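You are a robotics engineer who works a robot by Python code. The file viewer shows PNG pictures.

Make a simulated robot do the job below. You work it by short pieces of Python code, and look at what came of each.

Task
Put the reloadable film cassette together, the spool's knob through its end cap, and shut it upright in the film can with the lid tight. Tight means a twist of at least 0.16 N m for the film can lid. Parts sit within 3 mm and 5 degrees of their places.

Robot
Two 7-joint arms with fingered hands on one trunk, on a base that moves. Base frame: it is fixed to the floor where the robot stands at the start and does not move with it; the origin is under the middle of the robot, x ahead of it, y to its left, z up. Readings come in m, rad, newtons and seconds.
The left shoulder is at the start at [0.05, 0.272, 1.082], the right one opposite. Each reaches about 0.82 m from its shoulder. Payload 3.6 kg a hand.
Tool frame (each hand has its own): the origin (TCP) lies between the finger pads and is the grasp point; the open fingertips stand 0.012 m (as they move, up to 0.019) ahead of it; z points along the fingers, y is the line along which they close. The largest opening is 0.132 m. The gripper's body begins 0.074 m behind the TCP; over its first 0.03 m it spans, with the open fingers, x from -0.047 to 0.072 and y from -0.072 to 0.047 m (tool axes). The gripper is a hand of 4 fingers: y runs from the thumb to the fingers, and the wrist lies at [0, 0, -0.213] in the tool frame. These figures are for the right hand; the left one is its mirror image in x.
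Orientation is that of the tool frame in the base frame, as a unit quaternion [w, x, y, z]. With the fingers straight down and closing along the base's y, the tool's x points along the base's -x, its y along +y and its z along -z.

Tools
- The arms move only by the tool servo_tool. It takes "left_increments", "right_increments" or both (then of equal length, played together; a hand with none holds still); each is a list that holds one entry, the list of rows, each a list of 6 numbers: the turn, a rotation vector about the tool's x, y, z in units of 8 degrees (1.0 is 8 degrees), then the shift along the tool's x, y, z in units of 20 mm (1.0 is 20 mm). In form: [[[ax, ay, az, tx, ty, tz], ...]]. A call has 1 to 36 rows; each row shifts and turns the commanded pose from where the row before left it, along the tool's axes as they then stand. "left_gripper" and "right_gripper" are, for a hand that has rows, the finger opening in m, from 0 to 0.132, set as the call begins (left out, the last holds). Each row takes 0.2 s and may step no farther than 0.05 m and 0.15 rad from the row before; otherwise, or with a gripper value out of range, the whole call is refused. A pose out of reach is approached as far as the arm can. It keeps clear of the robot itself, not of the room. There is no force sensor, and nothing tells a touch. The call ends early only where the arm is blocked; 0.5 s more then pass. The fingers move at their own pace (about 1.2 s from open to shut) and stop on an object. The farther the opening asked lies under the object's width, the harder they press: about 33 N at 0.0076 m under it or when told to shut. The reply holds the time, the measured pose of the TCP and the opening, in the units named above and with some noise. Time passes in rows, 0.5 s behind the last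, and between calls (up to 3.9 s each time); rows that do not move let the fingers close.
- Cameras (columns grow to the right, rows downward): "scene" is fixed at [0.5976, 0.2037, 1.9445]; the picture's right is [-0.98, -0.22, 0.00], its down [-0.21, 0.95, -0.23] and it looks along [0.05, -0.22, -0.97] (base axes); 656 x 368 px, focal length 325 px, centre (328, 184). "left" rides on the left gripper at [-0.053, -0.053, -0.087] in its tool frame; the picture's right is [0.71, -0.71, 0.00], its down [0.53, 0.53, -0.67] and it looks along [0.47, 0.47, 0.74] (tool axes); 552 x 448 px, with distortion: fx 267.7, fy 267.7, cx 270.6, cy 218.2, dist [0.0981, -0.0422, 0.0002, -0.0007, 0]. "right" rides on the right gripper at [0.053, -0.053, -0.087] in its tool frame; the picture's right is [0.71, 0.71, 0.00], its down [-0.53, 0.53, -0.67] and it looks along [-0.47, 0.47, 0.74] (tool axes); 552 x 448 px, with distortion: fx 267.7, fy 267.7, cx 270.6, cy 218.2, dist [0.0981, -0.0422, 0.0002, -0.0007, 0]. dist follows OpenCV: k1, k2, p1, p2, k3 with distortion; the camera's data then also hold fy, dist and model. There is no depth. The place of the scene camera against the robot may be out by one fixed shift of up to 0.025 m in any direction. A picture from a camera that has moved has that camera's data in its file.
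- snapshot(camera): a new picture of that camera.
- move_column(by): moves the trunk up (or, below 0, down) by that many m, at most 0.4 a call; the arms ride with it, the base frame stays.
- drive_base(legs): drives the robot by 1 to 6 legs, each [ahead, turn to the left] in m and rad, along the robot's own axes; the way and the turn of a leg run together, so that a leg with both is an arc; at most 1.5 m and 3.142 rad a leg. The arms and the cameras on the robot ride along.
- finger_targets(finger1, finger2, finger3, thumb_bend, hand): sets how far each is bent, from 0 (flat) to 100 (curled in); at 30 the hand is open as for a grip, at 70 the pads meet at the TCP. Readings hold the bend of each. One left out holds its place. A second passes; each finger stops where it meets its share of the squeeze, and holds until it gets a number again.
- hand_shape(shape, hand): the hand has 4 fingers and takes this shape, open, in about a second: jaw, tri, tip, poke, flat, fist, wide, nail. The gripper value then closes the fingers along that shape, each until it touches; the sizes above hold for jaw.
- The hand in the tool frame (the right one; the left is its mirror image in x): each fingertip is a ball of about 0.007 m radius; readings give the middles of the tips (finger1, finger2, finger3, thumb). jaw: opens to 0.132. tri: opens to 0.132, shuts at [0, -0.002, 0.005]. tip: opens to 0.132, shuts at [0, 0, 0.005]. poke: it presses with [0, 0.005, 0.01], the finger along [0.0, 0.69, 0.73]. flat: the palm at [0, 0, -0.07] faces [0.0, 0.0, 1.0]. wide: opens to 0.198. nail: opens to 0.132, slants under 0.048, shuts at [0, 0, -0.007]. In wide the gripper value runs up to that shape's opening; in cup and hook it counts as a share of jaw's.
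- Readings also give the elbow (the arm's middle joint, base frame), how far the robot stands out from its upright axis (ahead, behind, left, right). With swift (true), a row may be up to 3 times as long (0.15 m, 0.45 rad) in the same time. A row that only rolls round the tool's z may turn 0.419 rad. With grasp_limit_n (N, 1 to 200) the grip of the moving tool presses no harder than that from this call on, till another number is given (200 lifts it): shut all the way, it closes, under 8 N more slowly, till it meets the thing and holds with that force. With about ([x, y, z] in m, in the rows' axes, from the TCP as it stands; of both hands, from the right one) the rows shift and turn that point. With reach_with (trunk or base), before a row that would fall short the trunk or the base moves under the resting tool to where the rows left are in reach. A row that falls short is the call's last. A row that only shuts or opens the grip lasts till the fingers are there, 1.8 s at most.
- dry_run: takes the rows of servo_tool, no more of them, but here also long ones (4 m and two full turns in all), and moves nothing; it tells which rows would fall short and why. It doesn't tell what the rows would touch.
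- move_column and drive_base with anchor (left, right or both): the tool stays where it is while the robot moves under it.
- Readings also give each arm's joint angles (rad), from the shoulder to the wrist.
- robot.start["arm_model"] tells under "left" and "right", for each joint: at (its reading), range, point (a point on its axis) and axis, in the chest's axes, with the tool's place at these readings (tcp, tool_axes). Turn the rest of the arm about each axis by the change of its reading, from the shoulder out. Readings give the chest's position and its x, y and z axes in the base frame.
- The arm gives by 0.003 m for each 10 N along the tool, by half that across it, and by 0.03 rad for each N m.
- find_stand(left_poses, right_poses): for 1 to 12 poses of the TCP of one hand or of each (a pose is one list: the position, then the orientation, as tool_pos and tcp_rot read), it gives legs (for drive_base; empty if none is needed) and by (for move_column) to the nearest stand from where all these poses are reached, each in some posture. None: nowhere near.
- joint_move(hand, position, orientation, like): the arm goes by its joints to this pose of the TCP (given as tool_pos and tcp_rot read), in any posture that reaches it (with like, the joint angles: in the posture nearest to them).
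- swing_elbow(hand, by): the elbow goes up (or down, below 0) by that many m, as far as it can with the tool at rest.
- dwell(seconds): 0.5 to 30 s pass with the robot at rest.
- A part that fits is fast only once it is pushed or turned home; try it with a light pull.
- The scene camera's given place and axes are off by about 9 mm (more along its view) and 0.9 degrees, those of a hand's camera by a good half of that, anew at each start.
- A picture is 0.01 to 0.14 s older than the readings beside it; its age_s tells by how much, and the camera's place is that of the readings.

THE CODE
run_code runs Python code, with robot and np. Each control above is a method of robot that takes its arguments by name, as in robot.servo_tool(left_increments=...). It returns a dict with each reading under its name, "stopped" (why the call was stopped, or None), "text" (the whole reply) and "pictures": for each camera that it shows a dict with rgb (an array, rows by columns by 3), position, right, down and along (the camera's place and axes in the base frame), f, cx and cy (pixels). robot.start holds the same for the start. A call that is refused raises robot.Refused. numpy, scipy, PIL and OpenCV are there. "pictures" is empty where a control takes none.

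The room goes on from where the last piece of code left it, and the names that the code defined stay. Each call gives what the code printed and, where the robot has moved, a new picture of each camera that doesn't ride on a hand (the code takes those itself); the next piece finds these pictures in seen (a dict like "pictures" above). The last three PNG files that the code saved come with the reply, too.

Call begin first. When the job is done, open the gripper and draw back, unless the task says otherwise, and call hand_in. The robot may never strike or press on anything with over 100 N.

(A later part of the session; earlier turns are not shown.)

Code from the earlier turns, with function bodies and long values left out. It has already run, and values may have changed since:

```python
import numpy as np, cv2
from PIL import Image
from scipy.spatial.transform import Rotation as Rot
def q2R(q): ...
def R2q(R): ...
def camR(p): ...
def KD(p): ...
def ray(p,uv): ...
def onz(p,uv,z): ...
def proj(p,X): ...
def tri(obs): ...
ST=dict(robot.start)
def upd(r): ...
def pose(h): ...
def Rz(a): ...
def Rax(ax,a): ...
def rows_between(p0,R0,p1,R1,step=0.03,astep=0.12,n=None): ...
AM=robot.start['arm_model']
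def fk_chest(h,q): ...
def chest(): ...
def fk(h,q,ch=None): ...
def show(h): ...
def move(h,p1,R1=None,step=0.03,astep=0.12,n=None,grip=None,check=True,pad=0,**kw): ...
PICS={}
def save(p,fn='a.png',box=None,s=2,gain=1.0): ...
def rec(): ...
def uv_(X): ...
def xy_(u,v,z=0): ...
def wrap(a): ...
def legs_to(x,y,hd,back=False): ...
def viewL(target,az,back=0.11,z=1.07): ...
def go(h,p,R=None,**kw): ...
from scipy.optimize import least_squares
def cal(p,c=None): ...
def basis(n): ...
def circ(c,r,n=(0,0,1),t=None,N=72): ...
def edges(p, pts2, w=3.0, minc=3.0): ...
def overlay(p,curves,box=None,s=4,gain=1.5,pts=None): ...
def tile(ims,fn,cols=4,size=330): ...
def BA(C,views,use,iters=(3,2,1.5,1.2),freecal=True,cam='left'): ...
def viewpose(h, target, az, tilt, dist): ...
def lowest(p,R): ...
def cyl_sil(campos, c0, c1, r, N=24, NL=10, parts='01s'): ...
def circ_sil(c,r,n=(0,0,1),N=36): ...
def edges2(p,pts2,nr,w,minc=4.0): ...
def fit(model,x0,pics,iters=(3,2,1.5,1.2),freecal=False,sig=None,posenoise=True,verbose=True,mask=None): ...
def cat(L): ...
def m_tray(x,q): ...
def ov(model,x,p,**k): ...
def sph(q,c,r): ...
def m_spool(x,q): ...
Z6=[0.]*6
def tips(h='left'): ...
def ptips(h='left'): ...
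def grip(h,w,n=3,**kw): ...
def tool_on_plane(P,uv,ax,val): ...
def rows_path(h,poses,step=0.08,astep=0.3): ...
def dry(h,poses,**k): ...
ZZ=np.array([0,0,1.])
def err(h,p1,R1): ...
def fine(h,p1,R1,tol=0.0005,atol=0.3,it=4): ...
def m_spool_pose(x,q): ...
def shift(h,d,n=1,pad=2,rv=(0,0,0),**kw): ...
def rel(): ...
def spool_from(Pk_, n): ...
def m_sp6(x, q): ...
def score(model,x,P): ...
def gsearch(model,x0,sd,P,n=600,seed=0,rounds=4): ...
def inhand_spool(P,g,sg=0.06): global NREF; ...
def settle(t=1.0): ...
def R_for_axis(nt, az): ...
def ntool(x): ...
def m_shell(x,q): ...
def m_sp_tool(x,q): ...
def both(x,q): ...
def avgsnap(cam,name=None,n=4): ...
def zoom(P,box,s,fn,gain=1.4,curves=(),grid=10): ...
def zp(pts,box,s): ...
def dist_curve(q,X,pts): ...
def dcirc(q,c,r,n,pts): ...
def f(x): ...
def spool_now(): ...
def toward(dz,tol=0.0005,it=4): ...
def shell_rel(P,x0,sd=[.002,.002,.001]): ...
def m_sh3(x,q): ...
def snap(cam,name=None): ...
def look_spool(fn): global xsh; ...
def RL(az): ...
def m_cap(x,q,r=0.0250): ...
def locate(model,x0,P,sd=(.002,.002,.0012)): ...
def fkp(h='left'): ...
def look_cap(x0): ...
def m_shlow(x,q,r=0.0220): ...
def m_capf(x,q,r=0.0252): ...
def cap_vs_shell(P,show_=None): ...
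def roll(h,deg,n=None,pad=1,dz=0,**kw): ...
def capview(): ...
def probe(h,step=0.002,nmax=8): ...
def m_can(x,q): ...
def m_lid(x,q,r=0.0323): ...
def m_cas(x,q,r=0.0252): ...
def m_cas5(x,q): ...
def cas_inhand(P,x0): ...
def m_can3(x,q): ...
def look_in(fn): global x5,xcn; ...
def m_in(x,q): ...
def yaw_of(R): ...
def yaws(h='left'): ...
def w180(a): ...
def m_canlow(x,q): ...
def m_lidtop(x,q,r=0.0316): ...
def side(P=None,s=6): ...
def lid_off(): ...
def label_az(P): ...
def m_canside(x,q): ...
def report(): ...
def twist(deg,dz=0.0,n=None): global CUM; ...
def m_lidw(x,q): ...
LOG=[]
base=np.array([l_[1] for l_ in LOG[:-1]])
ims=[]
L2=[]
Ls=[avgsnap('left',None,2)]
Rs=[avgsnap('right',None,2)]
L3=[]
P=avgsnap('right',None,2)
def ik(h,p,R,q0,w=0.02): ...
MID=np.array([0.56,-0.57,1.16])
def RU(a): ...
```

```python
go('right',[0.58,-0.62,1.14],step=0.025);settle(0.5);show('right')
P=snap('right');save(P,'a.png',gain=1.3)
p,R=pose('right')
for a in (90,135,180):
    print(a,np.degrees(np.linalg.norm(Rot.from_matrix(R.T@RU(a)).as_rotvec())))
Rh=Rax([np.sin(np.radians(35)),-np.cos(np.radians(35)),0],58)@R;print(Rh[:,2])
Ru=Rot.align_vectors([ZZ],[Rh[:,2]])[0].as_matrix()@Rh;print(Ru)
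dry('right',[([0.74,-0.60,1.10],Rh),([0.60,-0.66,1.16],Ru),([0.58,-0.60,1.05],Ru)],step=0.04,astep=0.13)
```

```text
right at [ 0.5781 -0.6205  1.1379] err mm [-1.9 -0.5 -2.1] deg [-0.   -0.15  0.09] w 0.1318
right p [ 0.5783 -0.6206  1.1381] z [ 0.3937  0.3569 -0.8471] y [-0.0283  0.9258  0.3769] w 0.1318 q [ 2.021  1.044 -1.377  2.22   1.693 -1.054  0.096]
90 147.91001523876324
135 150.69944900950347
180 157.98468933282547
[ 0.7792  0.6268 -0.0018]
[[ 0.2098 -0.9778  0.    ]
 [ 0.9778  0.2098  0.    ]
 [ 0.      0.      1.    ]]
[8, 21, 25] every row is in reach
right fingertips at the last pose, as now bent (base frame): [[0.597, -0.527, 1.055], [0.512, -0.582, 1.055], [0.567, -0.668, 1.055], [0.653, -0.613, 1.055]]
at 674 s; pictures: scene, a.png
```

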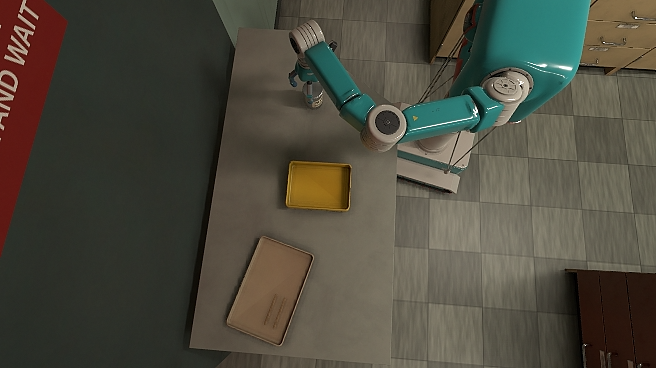

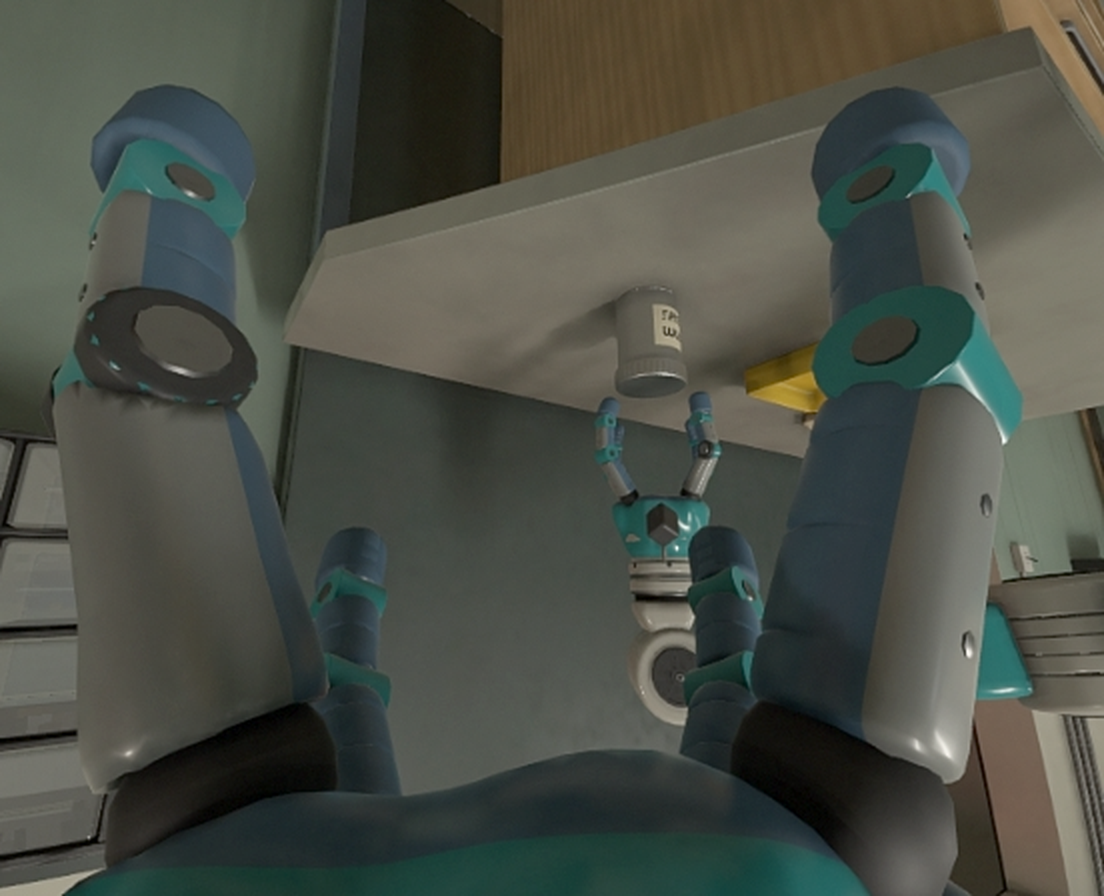

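```python
go('right',[0.74,-0.60,1.10],Rh,step=0.025,astep=0.08);show('right');print(ST['right_elbow'])
go('right',[0.60,-0.66,1.16],Ru,step=0.025,astep=0.08);show('right');print(ST['right_elbow'])
go('right',[0.58,-0.60,1.02],Ru,step=0.025);settle(0.5);show('right');print(ST['right_elbow'],ST['stands out'],ST['chest position']);show('left')
save(snap('right'),'a.png',gain=1.3,s=1.5)
```

```text
right at [ 0.7416 -0.599   1.1009] err mm [1.6 1.  0.9] deg [-0.12 -0.11  0.1 ] w 0.1318
right p [ 0.7416 -0.599   1.1009] z [ 0.7781  0.6281 -0.0016] y [-0.488   0.6061  0.6281] w 0.1318 q [ 1.183  0.86  -1.189  2.049 -0.202 -0.632  0.688]
[0.4725, -1.0016, 1.1101]
right at [ 0.5984 -0.6583  1.1591] err mm [-1.6  1.7 -0.9] deg [-0.03 -0.32 -0.23] w 0.1319
right p [ 0.5984 -0.6583  1.1591] z [-0.0056  0.0006  1.    ] y [-0.9769  0.2137 -0.0056] w 0.1319 q [ 0.716  0.34  -0.927  1.618 -2.391 -1.433  1.913]
[0.4328, -0.8936, 0.9294]
right at [ 0.5808 -0.6015  1.0209] err mm [ 0.8 -1.5  0.9] deg [-0.22  0.27 -0.23] w 0.1319
right p [ 0.5809 -0.6015  1.0212] z [0.0047 0.0038 1.    ] y [-0.9769  0.2137  0.0038] w 0.1319 q [ 0.646  0.091 -1.084  1.119 -2.543 -1.796  1.97 ]
[0.4037, -0.8172, 0.8971] [0.617, 0.261, 0.517, 0.347] [0.2164, -0.5342, 1.1475]
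left p [ 0.7785 -0.2921  1.0226] z [ 0.0011  0.0043 -1.    ] y [0.9879 0.1551 0.0017] w 0.0899 q [ 1.503  0.997 -1.194  1.363 -1.478  1.679 -2.208]
at 683 s; pictures: scene, a.png
```

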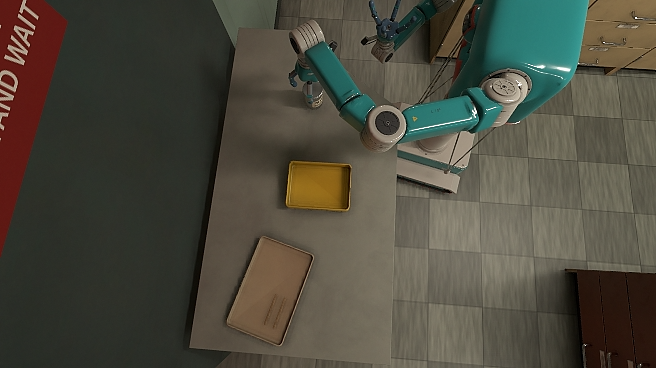

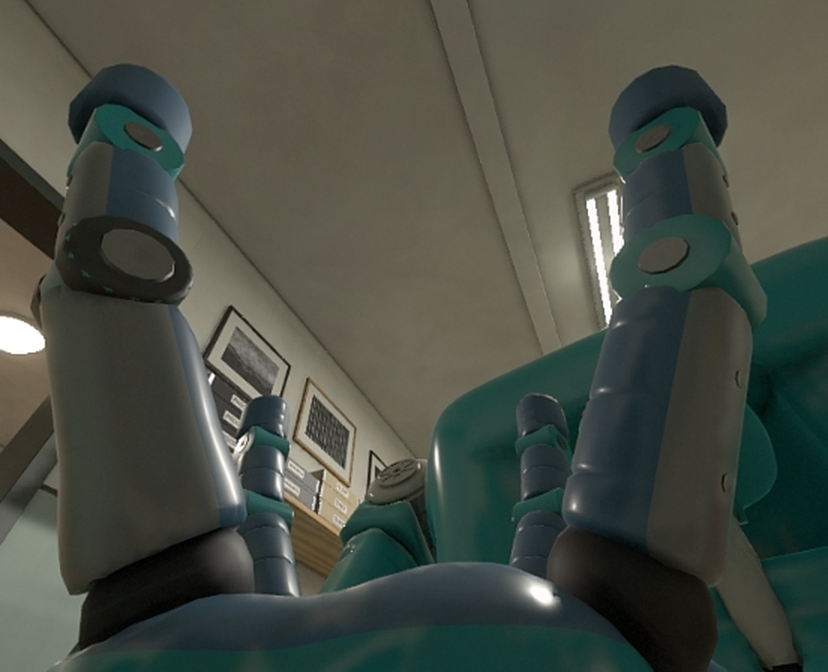

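```python
P=avgsnap('left',None,2)
xl=locate(m_lidw,np.array([0.7785,-0.2925,0.9885]),P,sd=(.002,.002,.0004));d=xl-P['tp'];print(xl,d*1000,P['fk'])
shift('left',[d[0],d[1],0.9875-P['tp'][2]],n=6,pad=3,rv=(-0.12,0,0));d,P=lid_off()
grip('left',0.045,n=8,grasp_limit_n=25);settle(0.5);ptips()
LA=avgsnap('left','lA',2);PICK=(fkp(),pose('left')[1],LA['tp'])
shift('left',[0,0,0.02],n=5,pad=2);settle(0.5);ptips();show('left')
P=snap('left');tile([overlay(p_,[],box=[170,70,375,300],s=3.5) for p_ in(LA,P)],'a.png',cols=2,size=700)
p,R=pose('left');dry('left',[([p[0]-0.04,p[1]-0.04,1.145],R),([0.581,-0.6015,1.145],R),([0.581,-0.6015,1.09],R)],step=0.03)
```

```text
[ 0.7795 -0.2923  0.9897] [  1.1115  -2.12   -34.4975] [ 0.778  -0.291   1.0255]
shift [  1.1  -2.1 -36.7] moved [  1.3  -3.  -37.3] rot [0. 0. 0.] at [ 0.7798 -0.2951  0.9853]
can-lid [-1.3  1.2  2.3] fk [ 0.7795 -0.2927  0.988 ] z [0.0037 0.0054]
jaw [53.0, 53.0, 53.0, 52.0] w 0.0599 [[-35.9, 0.1, 4.7], [-0.2, 34.9, 3.8], [36.2, -0.3, 5.3], [-0.2, -36.0, 5.6]]
jaw [53.0, 53.0, 53.0, 52.0] w 0.0599 [[-35.9, 0.1, 4.7], [-0.2, 34.9, 3.8], [36.2, -0.3, 5.3], [-0.2, -36.0, 5.6]]
shift [ 0.  0. 20.] moved [-0.3 -1.4 20. ] rot [0. 0. 0.] at [ 0.78   -0.2948  1.0061]
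jaw [53.0, 53.0, 53.0, 52.0] w 0.0599 [[-35.9, 0.1, 4.7], [-0.2, 34.9, 3.8], [36.2, -0.3, 5.3], [-0.2, -36.0, 5.6]]
left p [ 0.78   -0.2949  1.006 ] z [ 0.0011  0.0043 -1.    ] y [0.9879 0.1551 0.0017] w 0.0599 q [ 1.475  0.986 -1.199  1.368 -1.497  1.651 -2.203]
[6, 17, 19] every row is in reach
left fingertips at the last pose, as now bent (base frame): [[0.586, -0.636, 1.086], [0.615, -0.595, 1.087], [0.575, -0.565, 1.086], [0.545, -0.606, 1.086]]
at 694 s; pictures: scene, a.png
```

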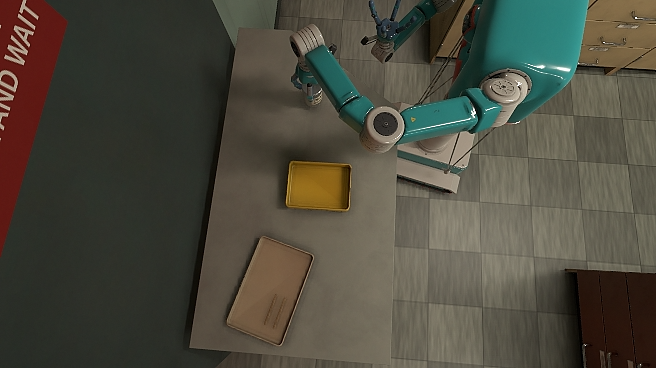

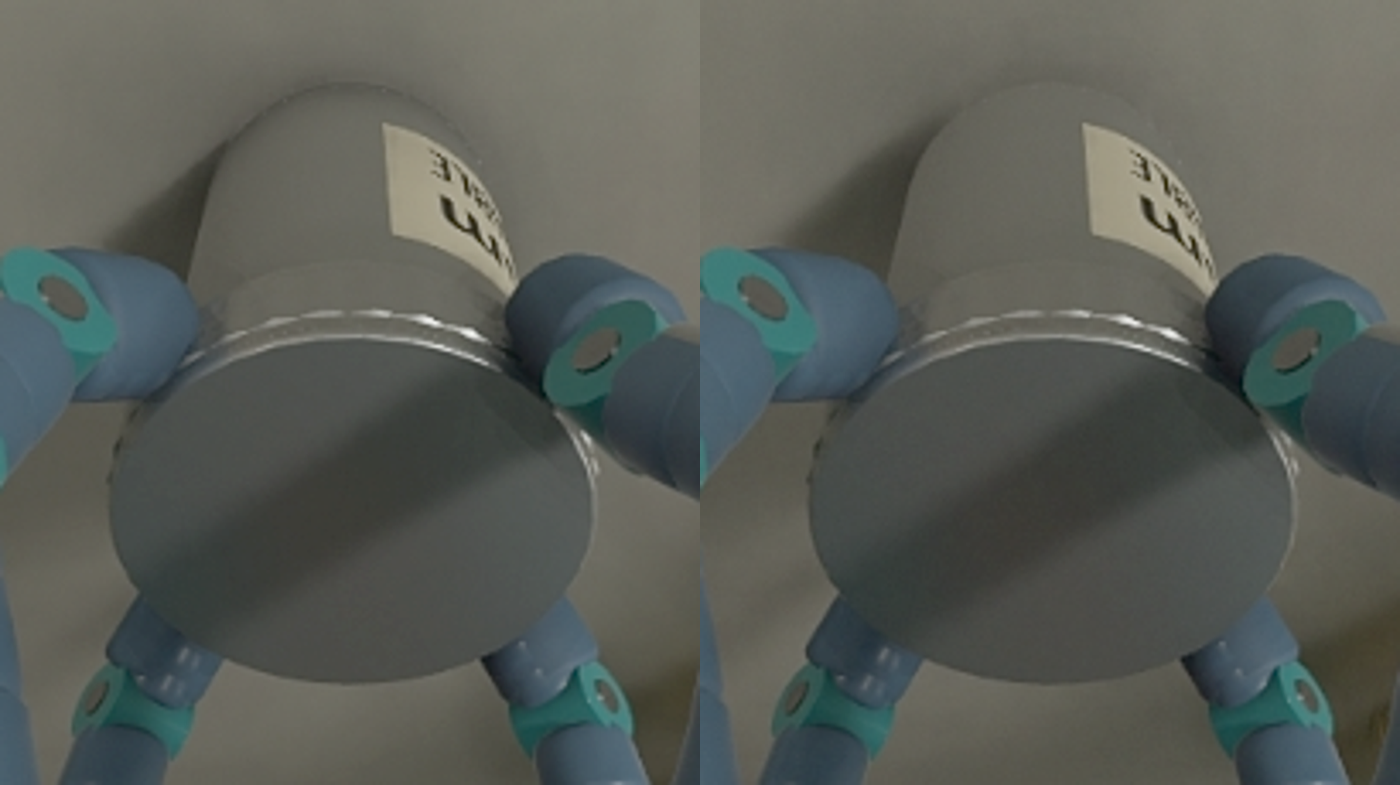

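```python
def glide(h,d,n=24,yaw=0.0):
    p,R=pose(h);t=np.linspace(0,1,n+1);s=t*t*(3-2*t);rows=[]
    for i in range(n):
        ds=s[i+1]-s[i];rv=R.T@np.array([0,0,yaw*ds])
        rows.append([float(v) for v in np.r_[rv/8,R.T@(np.array(d)*ds)/0.02]]);R=R@Rot.from_rotvec(np.radians(rv)).as_matrix()
    r=upd(robot.servo_tool(**{h+'_increments':[rows+[Z6]*2]}))
    if r.get('stopped'): raise RuntimeError('stopped')
    show(h)
glide('left',[-0.03,-0.03,0.142],n=16)
p,R=pose('left');pr,_=pose('right')
glide('left',[pr[0]-p[0],pr[1]-p[1],0],n=30);settle(0.5);ptips()
Pl=snap('left');Pr=snap('right');show('right')
tile([overlay(p_,[],box=[0,0,552,448],s=1.4,gain=1.3) for p_ in(Pl,Pr)],'a.png',cols=2,size=770)
```

```text
left p [ 0.748  -0.3239  1.1485] z [ 0.0011  0.0043 -1.    ] y [0.9879 0.1551 0.0017] w 0.0599 q [ 1.796  0.997 -1.253  1.328 -1.286  1.84  -2.133]
left p [ 0.5827 -0.6009  1.1504] z [ 0.0043 -0.0011 -1.    ] y [0.9879 0.1551 0.0041] w 0.0601 q [ 2.032  0.445 -1.223  1.442 -1.133  1.7   -1.414]
jaw [53.0, 53.0, 53.0, 52.0] w 0.0601 [[-35.8, -0.2, 4.5], [-0.2, 34.9, 3.8], [36.2, -0.3, 5.3], [-0.2, -36.0, 5.6]]
right p [ 0.5812 -0.6019  1.0213] z [0.0044 0.001  1.    ] y [-0.9769  0.2137  0.0041] w 0.1319 q [ 0.641  0.087 -1.072  1.121 -2.552 -1.791  1.977]
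at 707 s; pictures: scene, a.png
```

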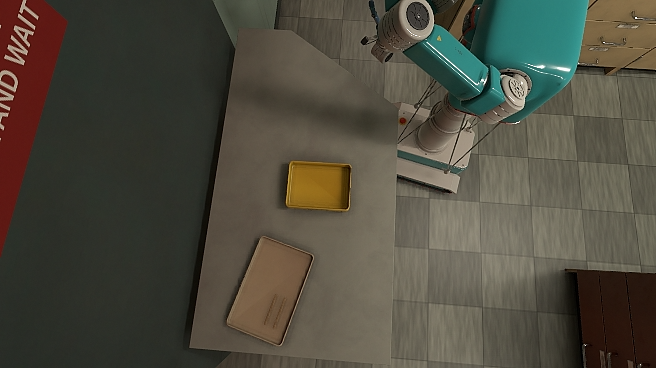

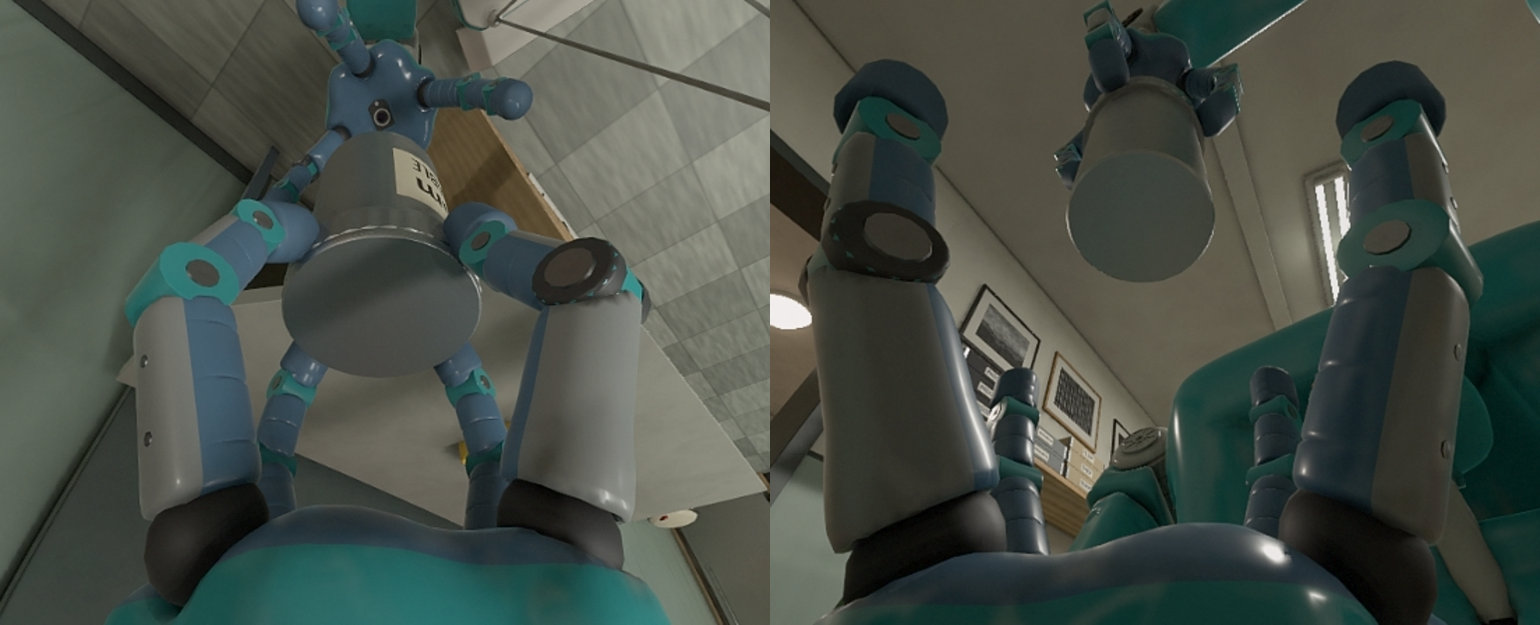

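```python
import inspect
show('left'); show('right')
print({k:(v if not hasattr(v,'keys') else list(v.keys())) for k,v in ST.items() if k not in ('text','pictures')})
P=snap('left'); save(P,'l0.png')
P=snap('right'); save(P,'r0.png')
```

```text
left p [ 0.5828 -0.6009  1.1505] z [ 0.0043 -0.0011 -1.    ] y [0.9879 0.1551 0.0041] w 0.0601 q [ 2.032  0.445 -1.223  1.442 -1.133  1.7   -1.414]
right p [ 0.5812 -0.6019  1.0213] z [0.0044 0.001  1.    ] y [-0.9769  0.2137  0.0041] w 0.1319 q [ 0.641  0.087 -1.072  1.121 -2.552 -1.791  1.977]
{'stopped': None, 't': 706.6, 'left_tool_pos': [0.5828, -0.6009, 1.1505], 'left_tcp_rot': [0.002, 0.65, 0.76, 0.001], 'left_grip_width': 0.0601, 'left_shape': 'jaw', 'left_bend': [53.0, 53.0, 53.0, 52.0], 'left_fingertips': [[-0.0358, -0.0002, 0.0045], [-0.0002, 0.0349, 0.0038], [0.0362, -0.0003, 0.0053], [-0.0002, -0.036, 0.0056]], 'left_joint angles': [2.032, 0.445, -1.223, 1.442, -1.133, 1.7, -1.414], 'left_elbow': [0.5548, -0.3149, 1.3128], 'right_tool_pos': [0.5812, -0.6019, 1.0213], 'right_tcp_rot': [0.779, 0.001, 0.002, 0.627], 'right_grip_width': 0.1319, 'right_shape': 'jaw', 'right_bend': [30.0, 30.0, 30.0, 30.0], 'right_fingertips': [[0.0716, -0.0001, 0.0048], [-0.0004, 0.0724, 0.0051], [-0.0725, 0.0001, 0.0052], [-0.0009, -0.0726, 0.0051]], 'right_joint angles': [0.641, 0.087, -1.072, 1.121, -2.552, -1.791, 1.977], 'right_elbow': [0.4053, -0.8161, 0.9005], 'trunk travel left (down, up)': [-0.425, 0.251], 'robot x, y, heading': [0.2104, -0.5386, -0.085], 'stands out': [0.461, 0.261, 0.341, 0.347], 'chest position': [0.217, -0.5355, 1.147], 'chest axes': [[0.9955, -0.0896, -0.0297], [0.0896, 0.996, 0.0], [0.0295, -0.0027, 0.9996]], 'arm_model': ['left', 'right'], "right joints allow a turn about the tool's z of": [1.222, -5.061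], "left joints allow a turn about the tool's z of": [1.571, -5.236]}
at 707 s; pictures: l0.png, r0.png
```

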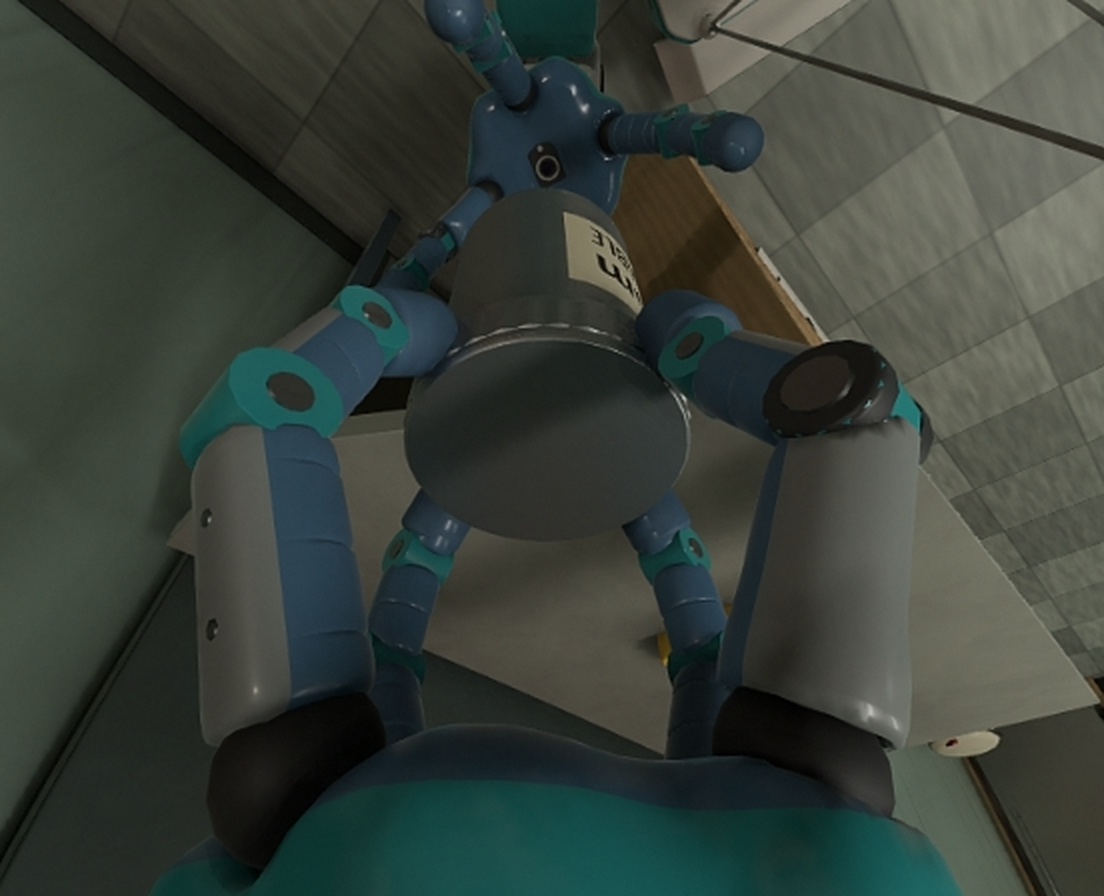

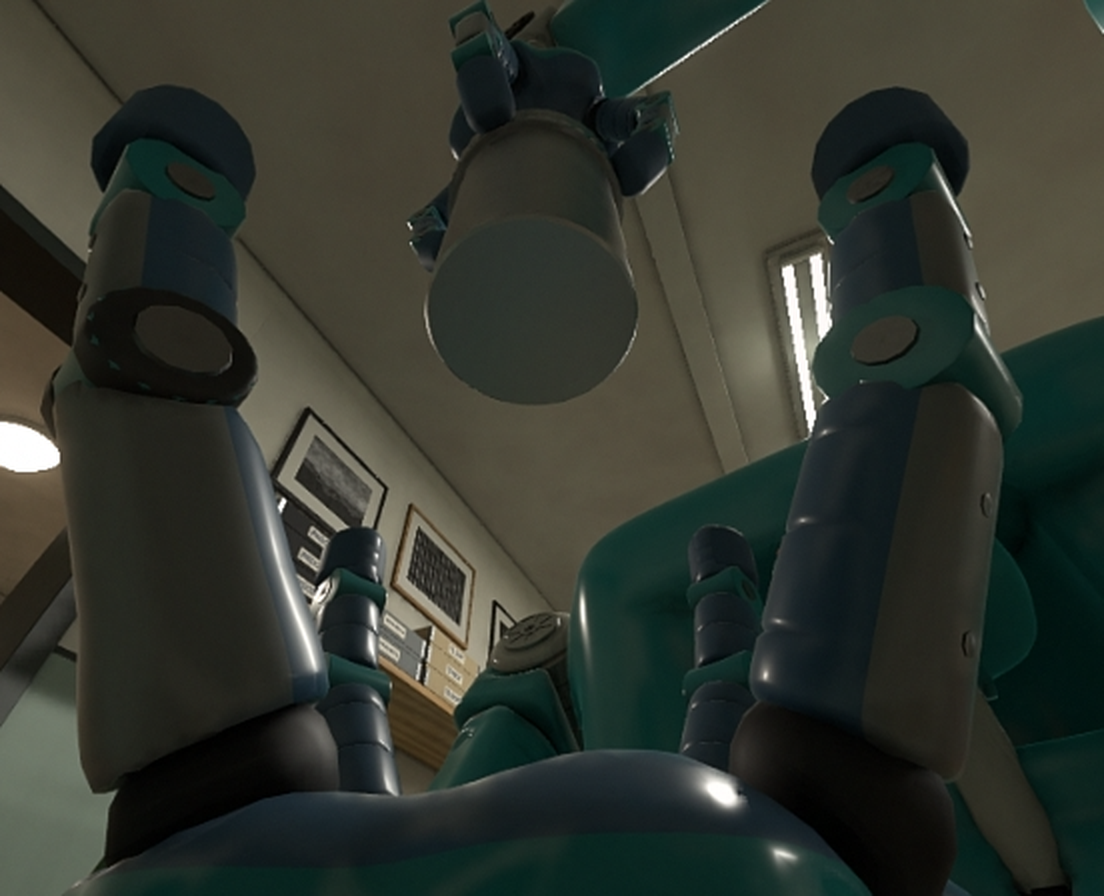

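```python
print(fkp('left'),fkp('right'))
glide('left',[-0.0005,-0.0005,-0.06],n=14)
print(fkp('left'),fkp('right'))
grip('right',0.075,n=3,grasp_limit_n=20)
P=snap('left'); save(P,'l0.png')
P=snap('right'); save(P,'r0.png',gain=1.4)
```

```text
[ 0.5824 -0.6019  1.151 ] [ 0.5808 -0.6017  1.0232]
left p [ 0.5814 -0.6003  1.0886] z [ 0.0043 -0.0011 -1.    ] y [0.9879 0.1551 0.0041] w 0.0601 q [ 1.951  0.445 -1.292  1.559 -1.201  1.585 -1.363]
[ 0.5812 -0.6009  1.0904] [ 0.5812 -0.6021  1.0227]
jaw [47.0, 47.0, 47.0, 47.0] w 0.0751 [[44.0, -0.3, 5.0], [0.6, 43.9, 4.6], [-43.6, 0.1, 4.0], [-0.3, -44.0, 4.9]]
at 713 s; pictures: scene, l0.png, r0.png
```

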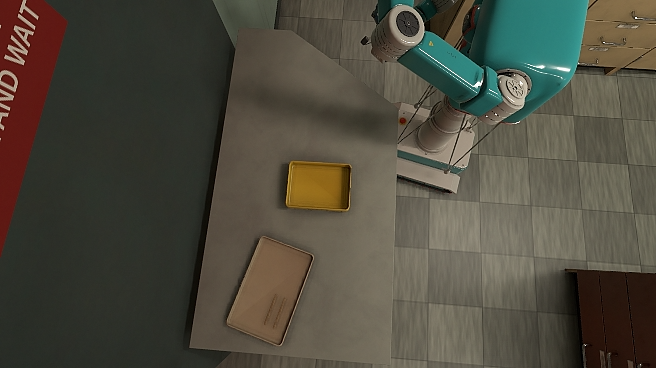

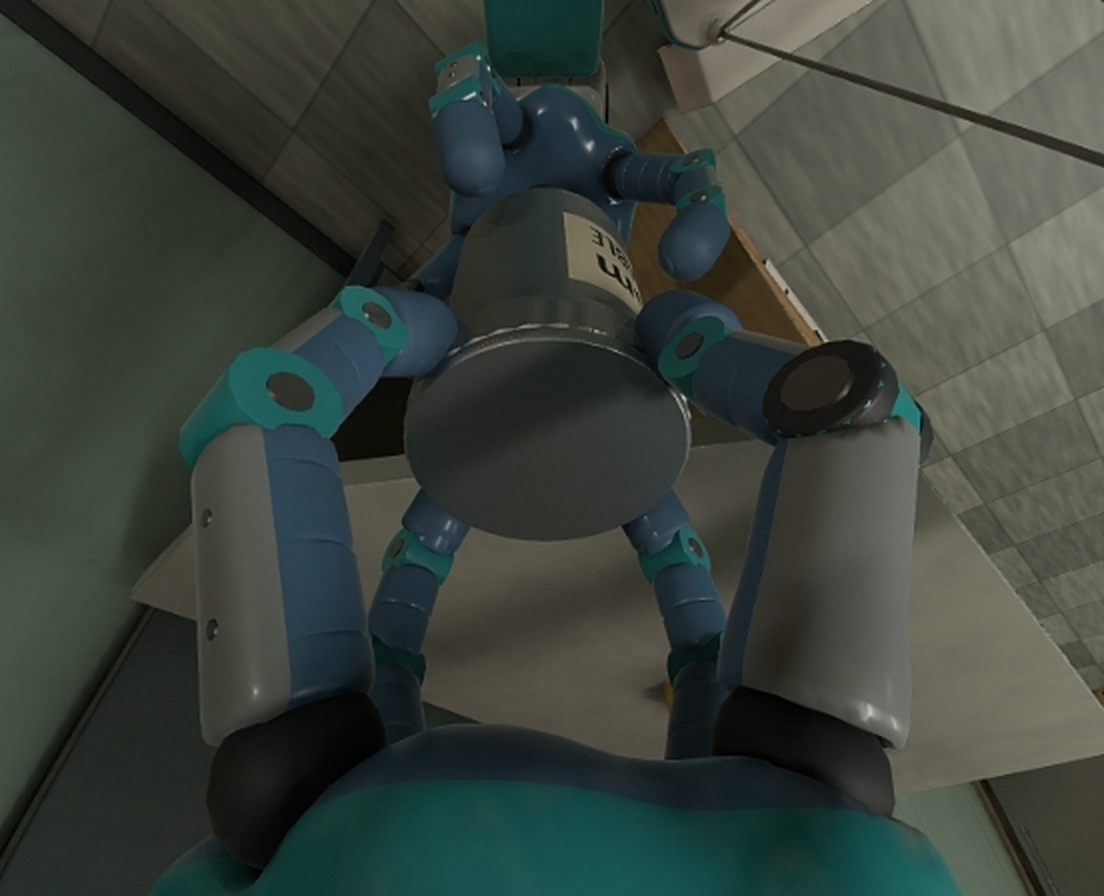

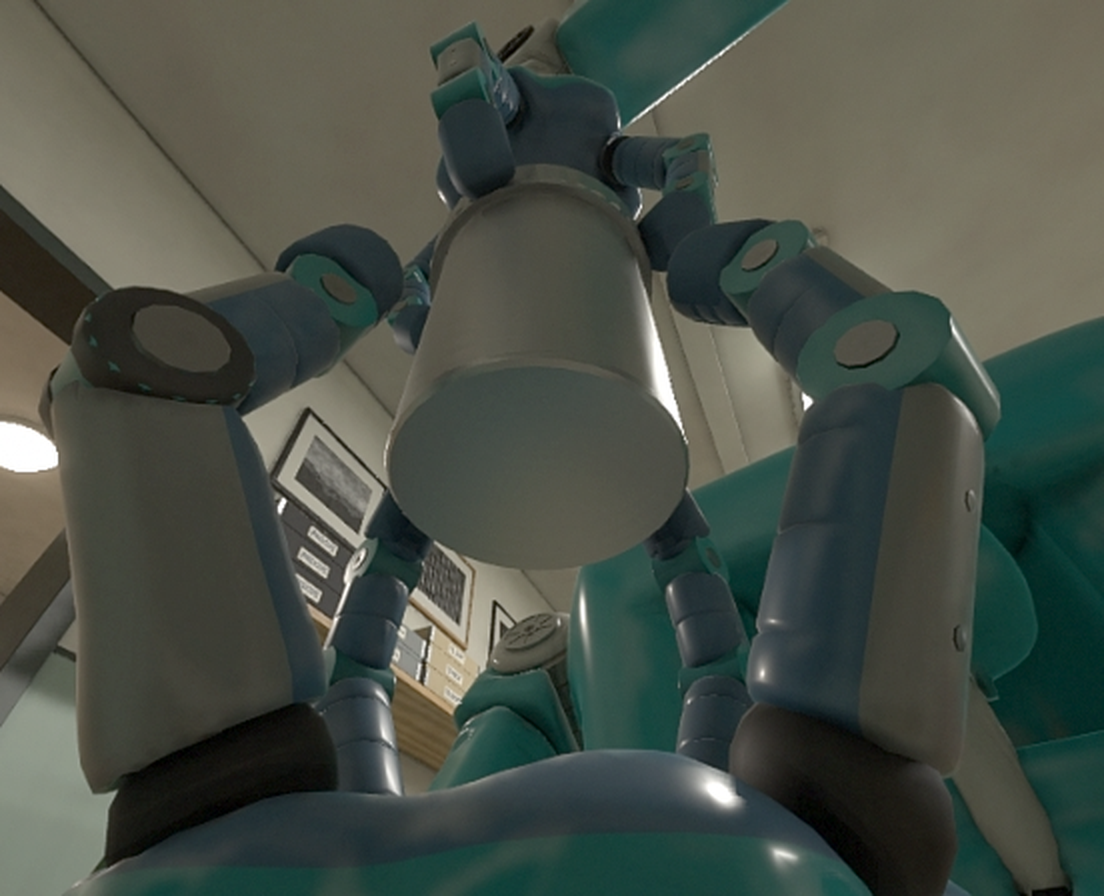

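```python
avgsnap('left','t0',3)
grip('right',0.04,n=5,grasp_limit_n=7)
show('left');show('right');print(fkp('left'),fkp('right'))
grip('right',0.04,n=4,grasp_limit_n=22)
show('left');show('right');print(fkp('left'),fkp('right'));ptips('left')
P=avgsnap('left','t1',3); save(P,'l0.png')
P=avgsnap('right','u1',3); save(P,'r0.png',gain=1.4)
```

```text
jaw [54.0, 54.0, 54.0, 54.0] w 0.054 [[34.2, -0.3, 4.7], [-0.7, 33.7, 5.4], [-32.5, -0.2, 5.2], [-0.3, -33.7, 5.4]]
left p [ 0.5813 -0.6004  1.0885] z [ 0.0043 -0.0011 -1.    ] y [0.9879 0.1551 0.0041] w 0.0601 q [ 1.951  0.445 -1.292  1.559 -1.201  1.585 -1.363]
right p [ 0.5812 -0.6018  1.0214] z [0.0044 0.001  1.    ] y [-0.9769  0.2137  0.0041] w 0.054 q [ 0.641  0.089 -1.072  1.124 -2.552 -1.787  1.976]
[ 0.5812 -0.6008  1.0904] [ 0.5811 -0.6016  1.0231]
jaw [54.0, 54.0, 55.0, 53.0] w 0.0546 [[32.8, 0.8, 3.3], [0.4, 32.6, 4.4], [-31.8, -1.1, 3.7], [0.2, -32.1, 3.9]]
left p [ 0.5813 -0.6004  1.0881] z [ 0.0015 -0.0013 -1.    ] y [0.9879 0.1551 0.0013] w 0.0601 q [ 1.95   0.445 -1.292  1.559 -1.201  1.585 -1.363]
right p [ 0.5818 -0.6014  1.0215] z [0.0044 0.001  1.    ] y [-0.9769  0.2137  0.0041] w 0.0546 q [ 0.641  0.089 -1.072  1.124 -2.552 -1.787  1.976]
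[ 0.5813 -0.6007  1.09  ] [ 0.5811 -0.6016  1.0231]
jaw [53.0, 53.0, 53.0, 52.0] w 0.0601 [[-35.8, -0.2, 4.5], [-0.2, 34.9, 3.8], [36.2, -0.3, 5.3], [-0.2, -36.0, 5.6]]
at 721 s; pictures: scene, l0.png, r0.png
```

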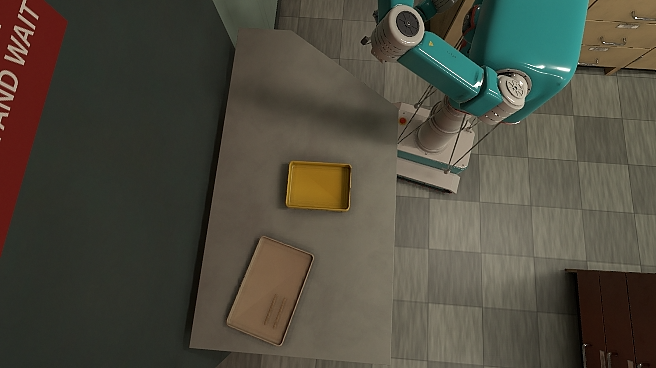

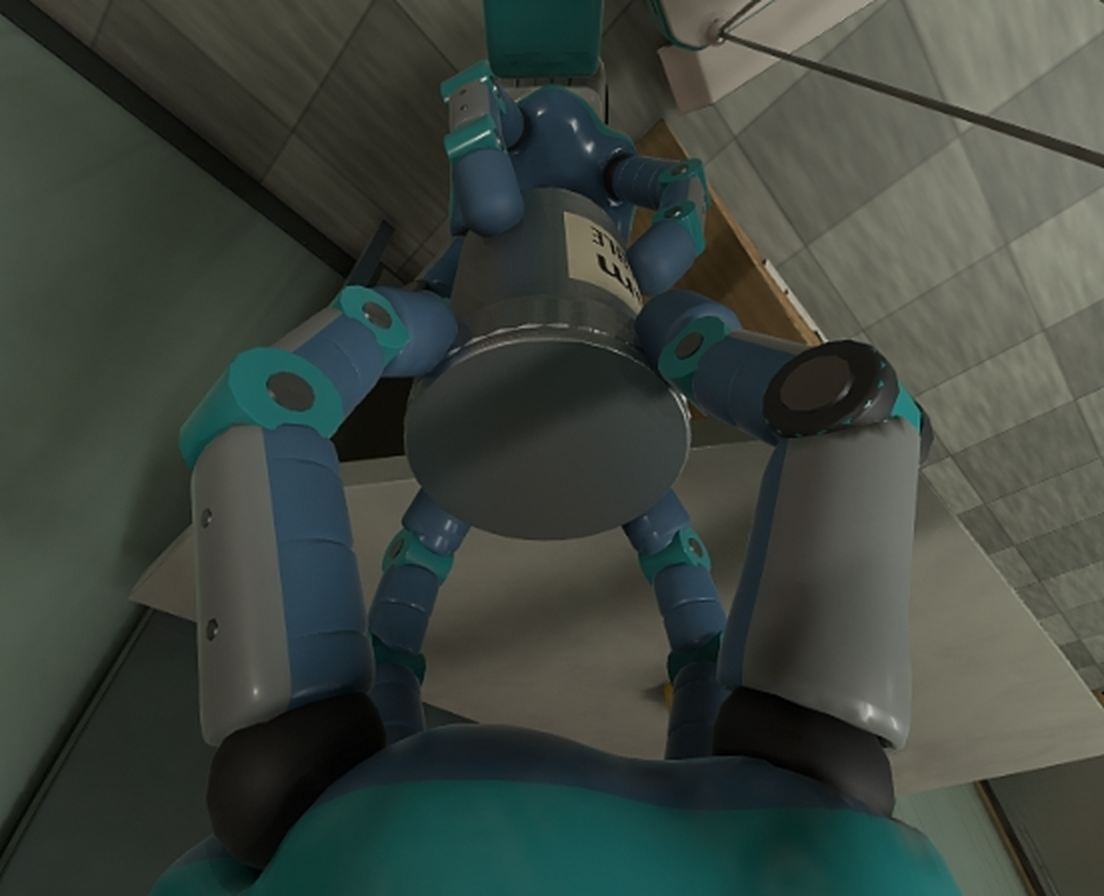

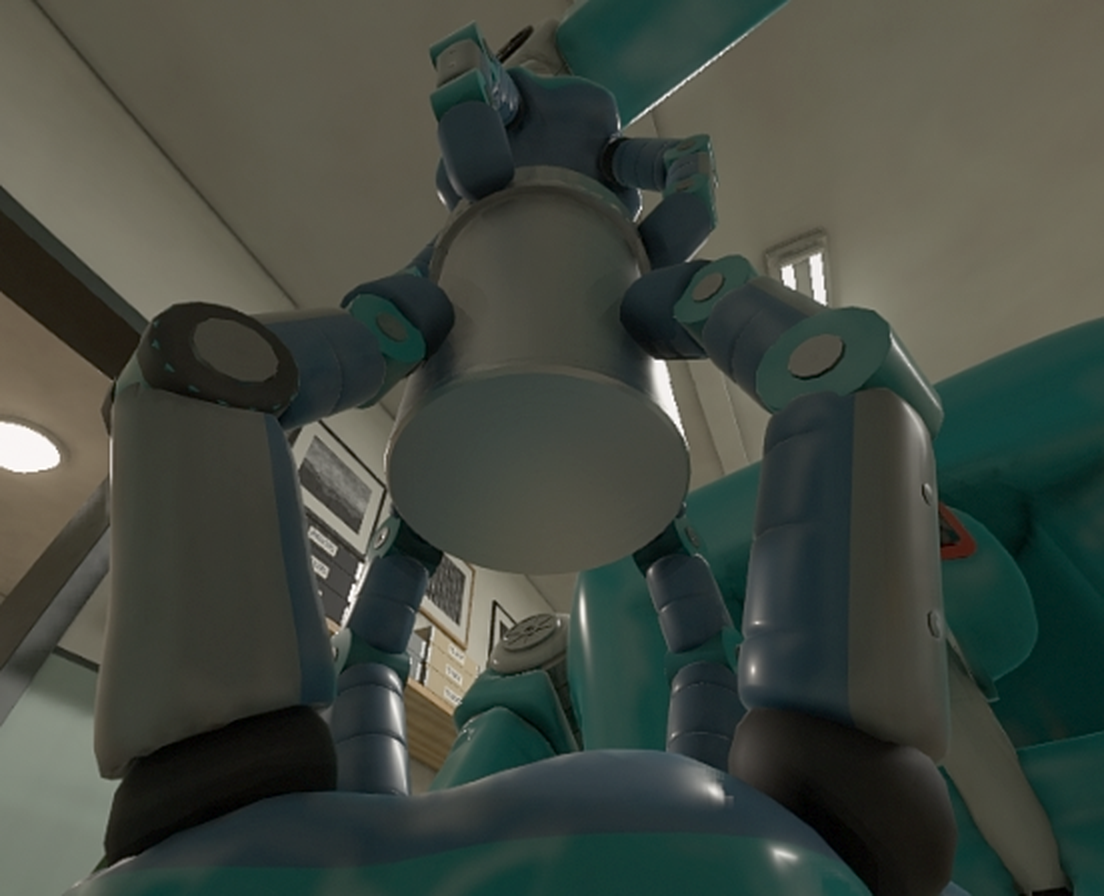

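```python
import cv2
def Rfk(h): return fk(h,ST[h+'_joint angles'])[1]
RL0,RR0=pose('left')[1],pose('right')[1]; FL0,FR0=Rfk('left'),Rfk('right')
def dz(R,R0): return np.degrees(Rot.from_matrix(R@R0.T).as_rotvec())
K=np.array([[267.7,0,270.6],[0,267.7,218.2],[0,0,1]]);DC=np.array([0.0981,-0.0422,0.0002,-0.0007,0])
def bgrot(A,B,mask):
    a=cv2.cvtColor(A['rgb'],cv2.COLOR_RGB2GRAY);b=cv2.cvtColor(B['rgb'],cv2.COLOR_RGB2GRAY)
    pts=cv2.goodFeaturesToTrack(a,150,0.02,4,mask=mask)
    q,st,er=cv2.calcOpticalFlowPyrLK(a,b,pts,None,winSize=(11,11),maxLevel=2)
    ok=st.ravel()==1
    u=cv2.undistortPoints(pts[ok],K,DC)[:,0];v=cv2.undistortPoints(q[ok],K,DC)[:,0]
    u=np.c_[u,np.ones(len(u))];v=np.c_[v,np.ones(len(v))];u/=np.linalg.norm(u,axis=1)[:,None];v/=np.linalg.norm(v,axis=1)[:,None]
    w=np.ones(len(u))
    for it in range(8):
        r,_=Rot.align_vectors(u,v,weights=w);e=np.linalg.norm(r.apply(v)-u,axis=1)*267.7;w=1/(1+(e/0.25)**2)
    C=np.c_[A['right'],A['down'],A['along']]
    return np.degrees(C@r.as_rotvec()),len(u),np.median(e)
mR=np.zeros((448,552),np.uint8)
mR[215:300,152:180]=255; mR[315:360,200:222]=255; mR[112:128,378:418]=255; mR[0:150,0:60]=255; mR[205:240,0:40]=255; mR[140:165,500:552]=255
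def labshift(A,B):
    a=cv2.cvtColor(A['rgb'],cv2.COLOR_RGB2GRAY);b=cv2.cvtColor(B['rgb'],cv2.COLOR_RGB2GRAY)
    pts=np.array([[[283,107]],[[285,138]],[[298,118]],[[301,132]]],np.float32)
    q,st,er=cv2.calcOpticalFlowPyrLK(a,b,pts,None,winSize=(11,11),maxLevel=2)
    return np.round((q-pts)[:,0],1).tolist()
CUM=0;TW=[]
def tw(d):
    global CUM
    if d: roll('left',d,n=2,pad=3);CUM+=d
    settle(0.6)
    l=-dz(pose('left')[1],RL0)[2];lf=-dz(Rfk('left'),FL0)[2];r=-dz(pose('right')[1],RR0)[2];rf=-dz(Rfk('right'),FR0)[2]
    PL=snap('left');PR=snap('right');TW.append((CUM,PL,PR))
    b=bgrot(PICS['u1'],PR,mR)
    print('cmd',CUM,'L lag read %.2f fk %.2f | R cw read %.2f fk %.2f'%(CUM-l,CUM-lf,r,rf),'cam',np.round(b[0],2),b[1],round(b[2],2),'label',labshift(PICS['t1'],PL),'q7',ST['left_joint angles'][6],ST['right_joint angles'][6])
tw(0)
for i in range(3): tw(2)
ptips('left');ptips('right')
save(TW[-1][1],'l0.png')
```

```text
cmd 0 L lag read 0.00 fk -0.00 | R cw read -0.00 fk -0.00 cam [-0.  0.  0.] 42 0.06 label [[0.10000000149011612, 0.20000000298023224], [0.20000000298023224, 0.0], [0.0, 0.10000000149011612], [0.0, 0.10000000149011612]] q7 -1.363 1.976
cmd 2 L lag read 0.30 fk 0.32 | R cw read 0.32 fk 0.46 cam [ 0.03  0.05 -0.33] 42 0.28 label [[-0.4000000059604645, 0.4000000059604645], [-0.30000001192092896, -0.4000000059604645], [-0.4000000059604645, -0.0], [-0.6000000238418579, -0.4000000059604645]] q7 -1.395 1.97
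cmd 4 L lag read 0.43 fk 0.28 | R cw read 0.41 fk 0.46 cam [ 0.06  0.01 -0.4 ] 41 0.25 label [[-1.7999999523162842, 0.20000000298023224], [-2.200000047683716, -0.699999988079071], [-1.899999976158142, -0.699999988079071], [-2.4000000953674316, -1.2999999523162842]] q7 -1.426 1.969
cmd 6 L lag read 0.64 fk 0.61 | R cw read 0.41 fk 0.45 cam [ 0.11  0.05 -0.44] 40 0.25 label [[-3.299999952316284, -0.5], [-4.099999904632568, -0.699999988079071], [-2.9000000953674316, -1.600000023841858], [-3.4000000953674316, -1.7999999523162842]] q7 -1.457 1.969
jaw [53.0, 53.0, 52.0, 52.0] w 0.0595 [[-34.1, 0.0, 3.9], [-0.3, 34.5, 4.9], [36.2, -0.3, 5.3], [-0.2, -36.0, 5.6]]
jaw [55.0, 54.0, 55.0, 53.0] w 0.0548 [[32.8, 0.8, 3.3], [0.0, 33.4, 4.0], [-32.9, -0.4, 3.7], [0.2, -32.1, 3.9]]
at 727 s; pictures: scene, l0.png
```

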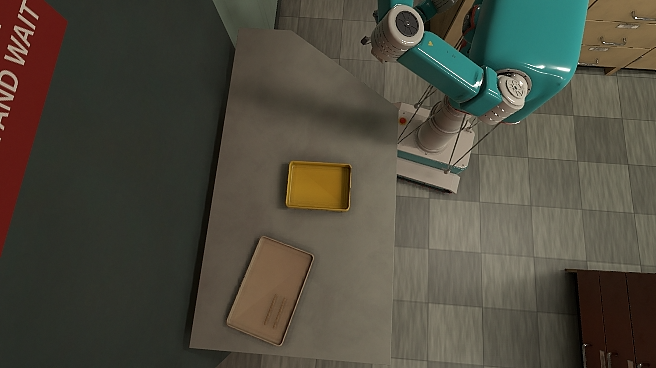

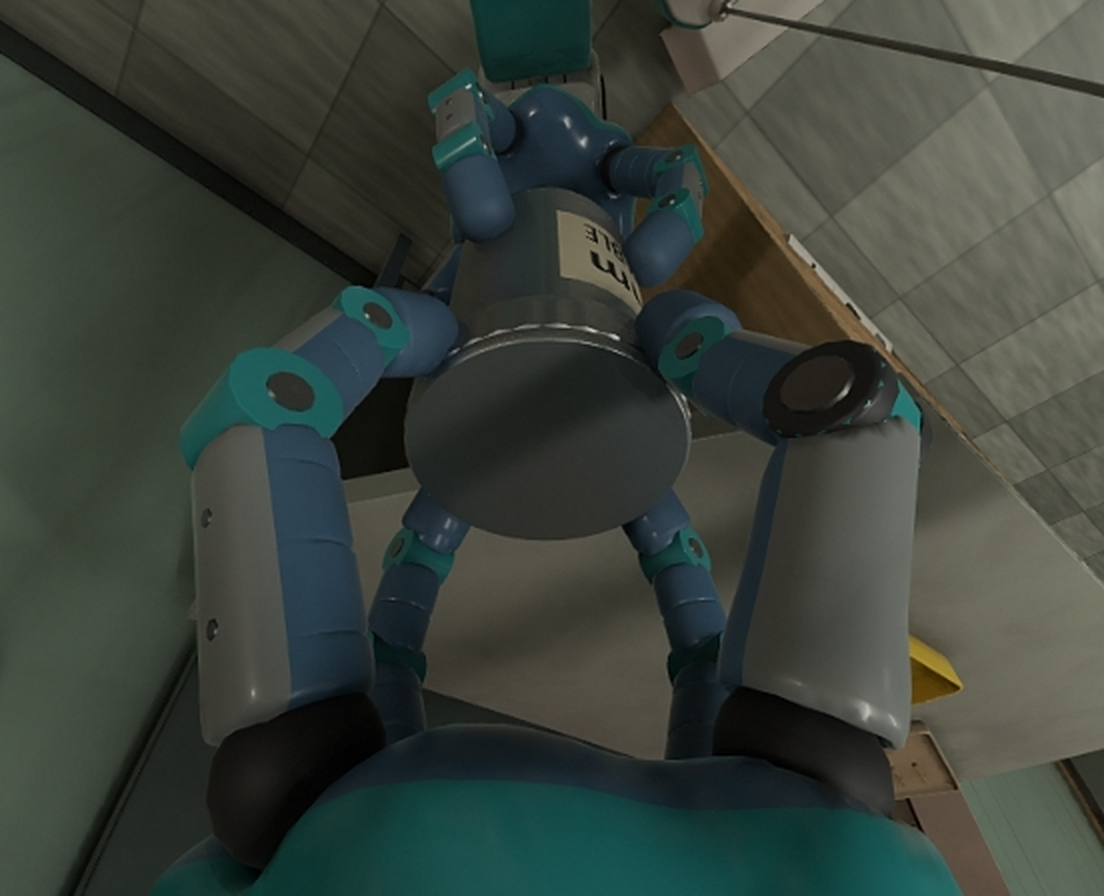

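```python
for i in range(3):
    tw(2)
    if -dz(Rfk('right'),FR0)[2]>0.8: break
ptips('left');ptips('right')
save(TW[-1][1],'l0.png')
```

```text
cmd 8 L lag read 0.38 fk 0.35 | R cw read 0.57 fk 0.45 cam [ 0.1   0.05 -0.48] 41 0.36 label [[-5.5, -1.100000023841858], [-6.400000095367432, -0.800000011920929], [-4.599999904632568, -2.5], [-5.199999809265137, -2.5999999046325684]] q7 -1.492 1.969
cmd 10 L lag read 0.67 fk 0.64 | R cw read 0.57 fk 0.45 cam [ 0.14  0.04 -0.48] 40 0.3 label [[-6.699999809265137, -0.800000011920929], [-8.100000381469727, -1.399999976158142], [-6.099999904632568, -3.0], [-7.0, -3.4000000953674316]] q7 -1.522 1.969
cmd 12 L lag read 0.81 fk 0.55 | R cw read 0.57 fk 0.45 cam [ 0.11  0.02 -0.5 ] 41 0.38 label [[-8.699999809265137, -1.0], [-10.199999809265137, -1.5], [-7.699999809265137, -3.5999999046325684], [-8.800000190734863, -4.199999809265137]] q7 -1.553 1.969
jaw [53.0, 53.0, 52.0, 51.0] w 0.0599 [[-34.1, 0.0, 3.9], [-0.3, 34.5, 4.9], [36.2, -0.3, 5.3], [-0.2, -36.0, 5.6]]
jaw [55.0, 54.0, 55.0, 54.0] w 0.0545 [[32.8, 0.8, 3.3], [0.0, 33.4, 4.0], [-32.9, -0.4, 3.7], [0.2, -32.1, 3.9]]
at 734 s; pictures: scene, l0.png
```

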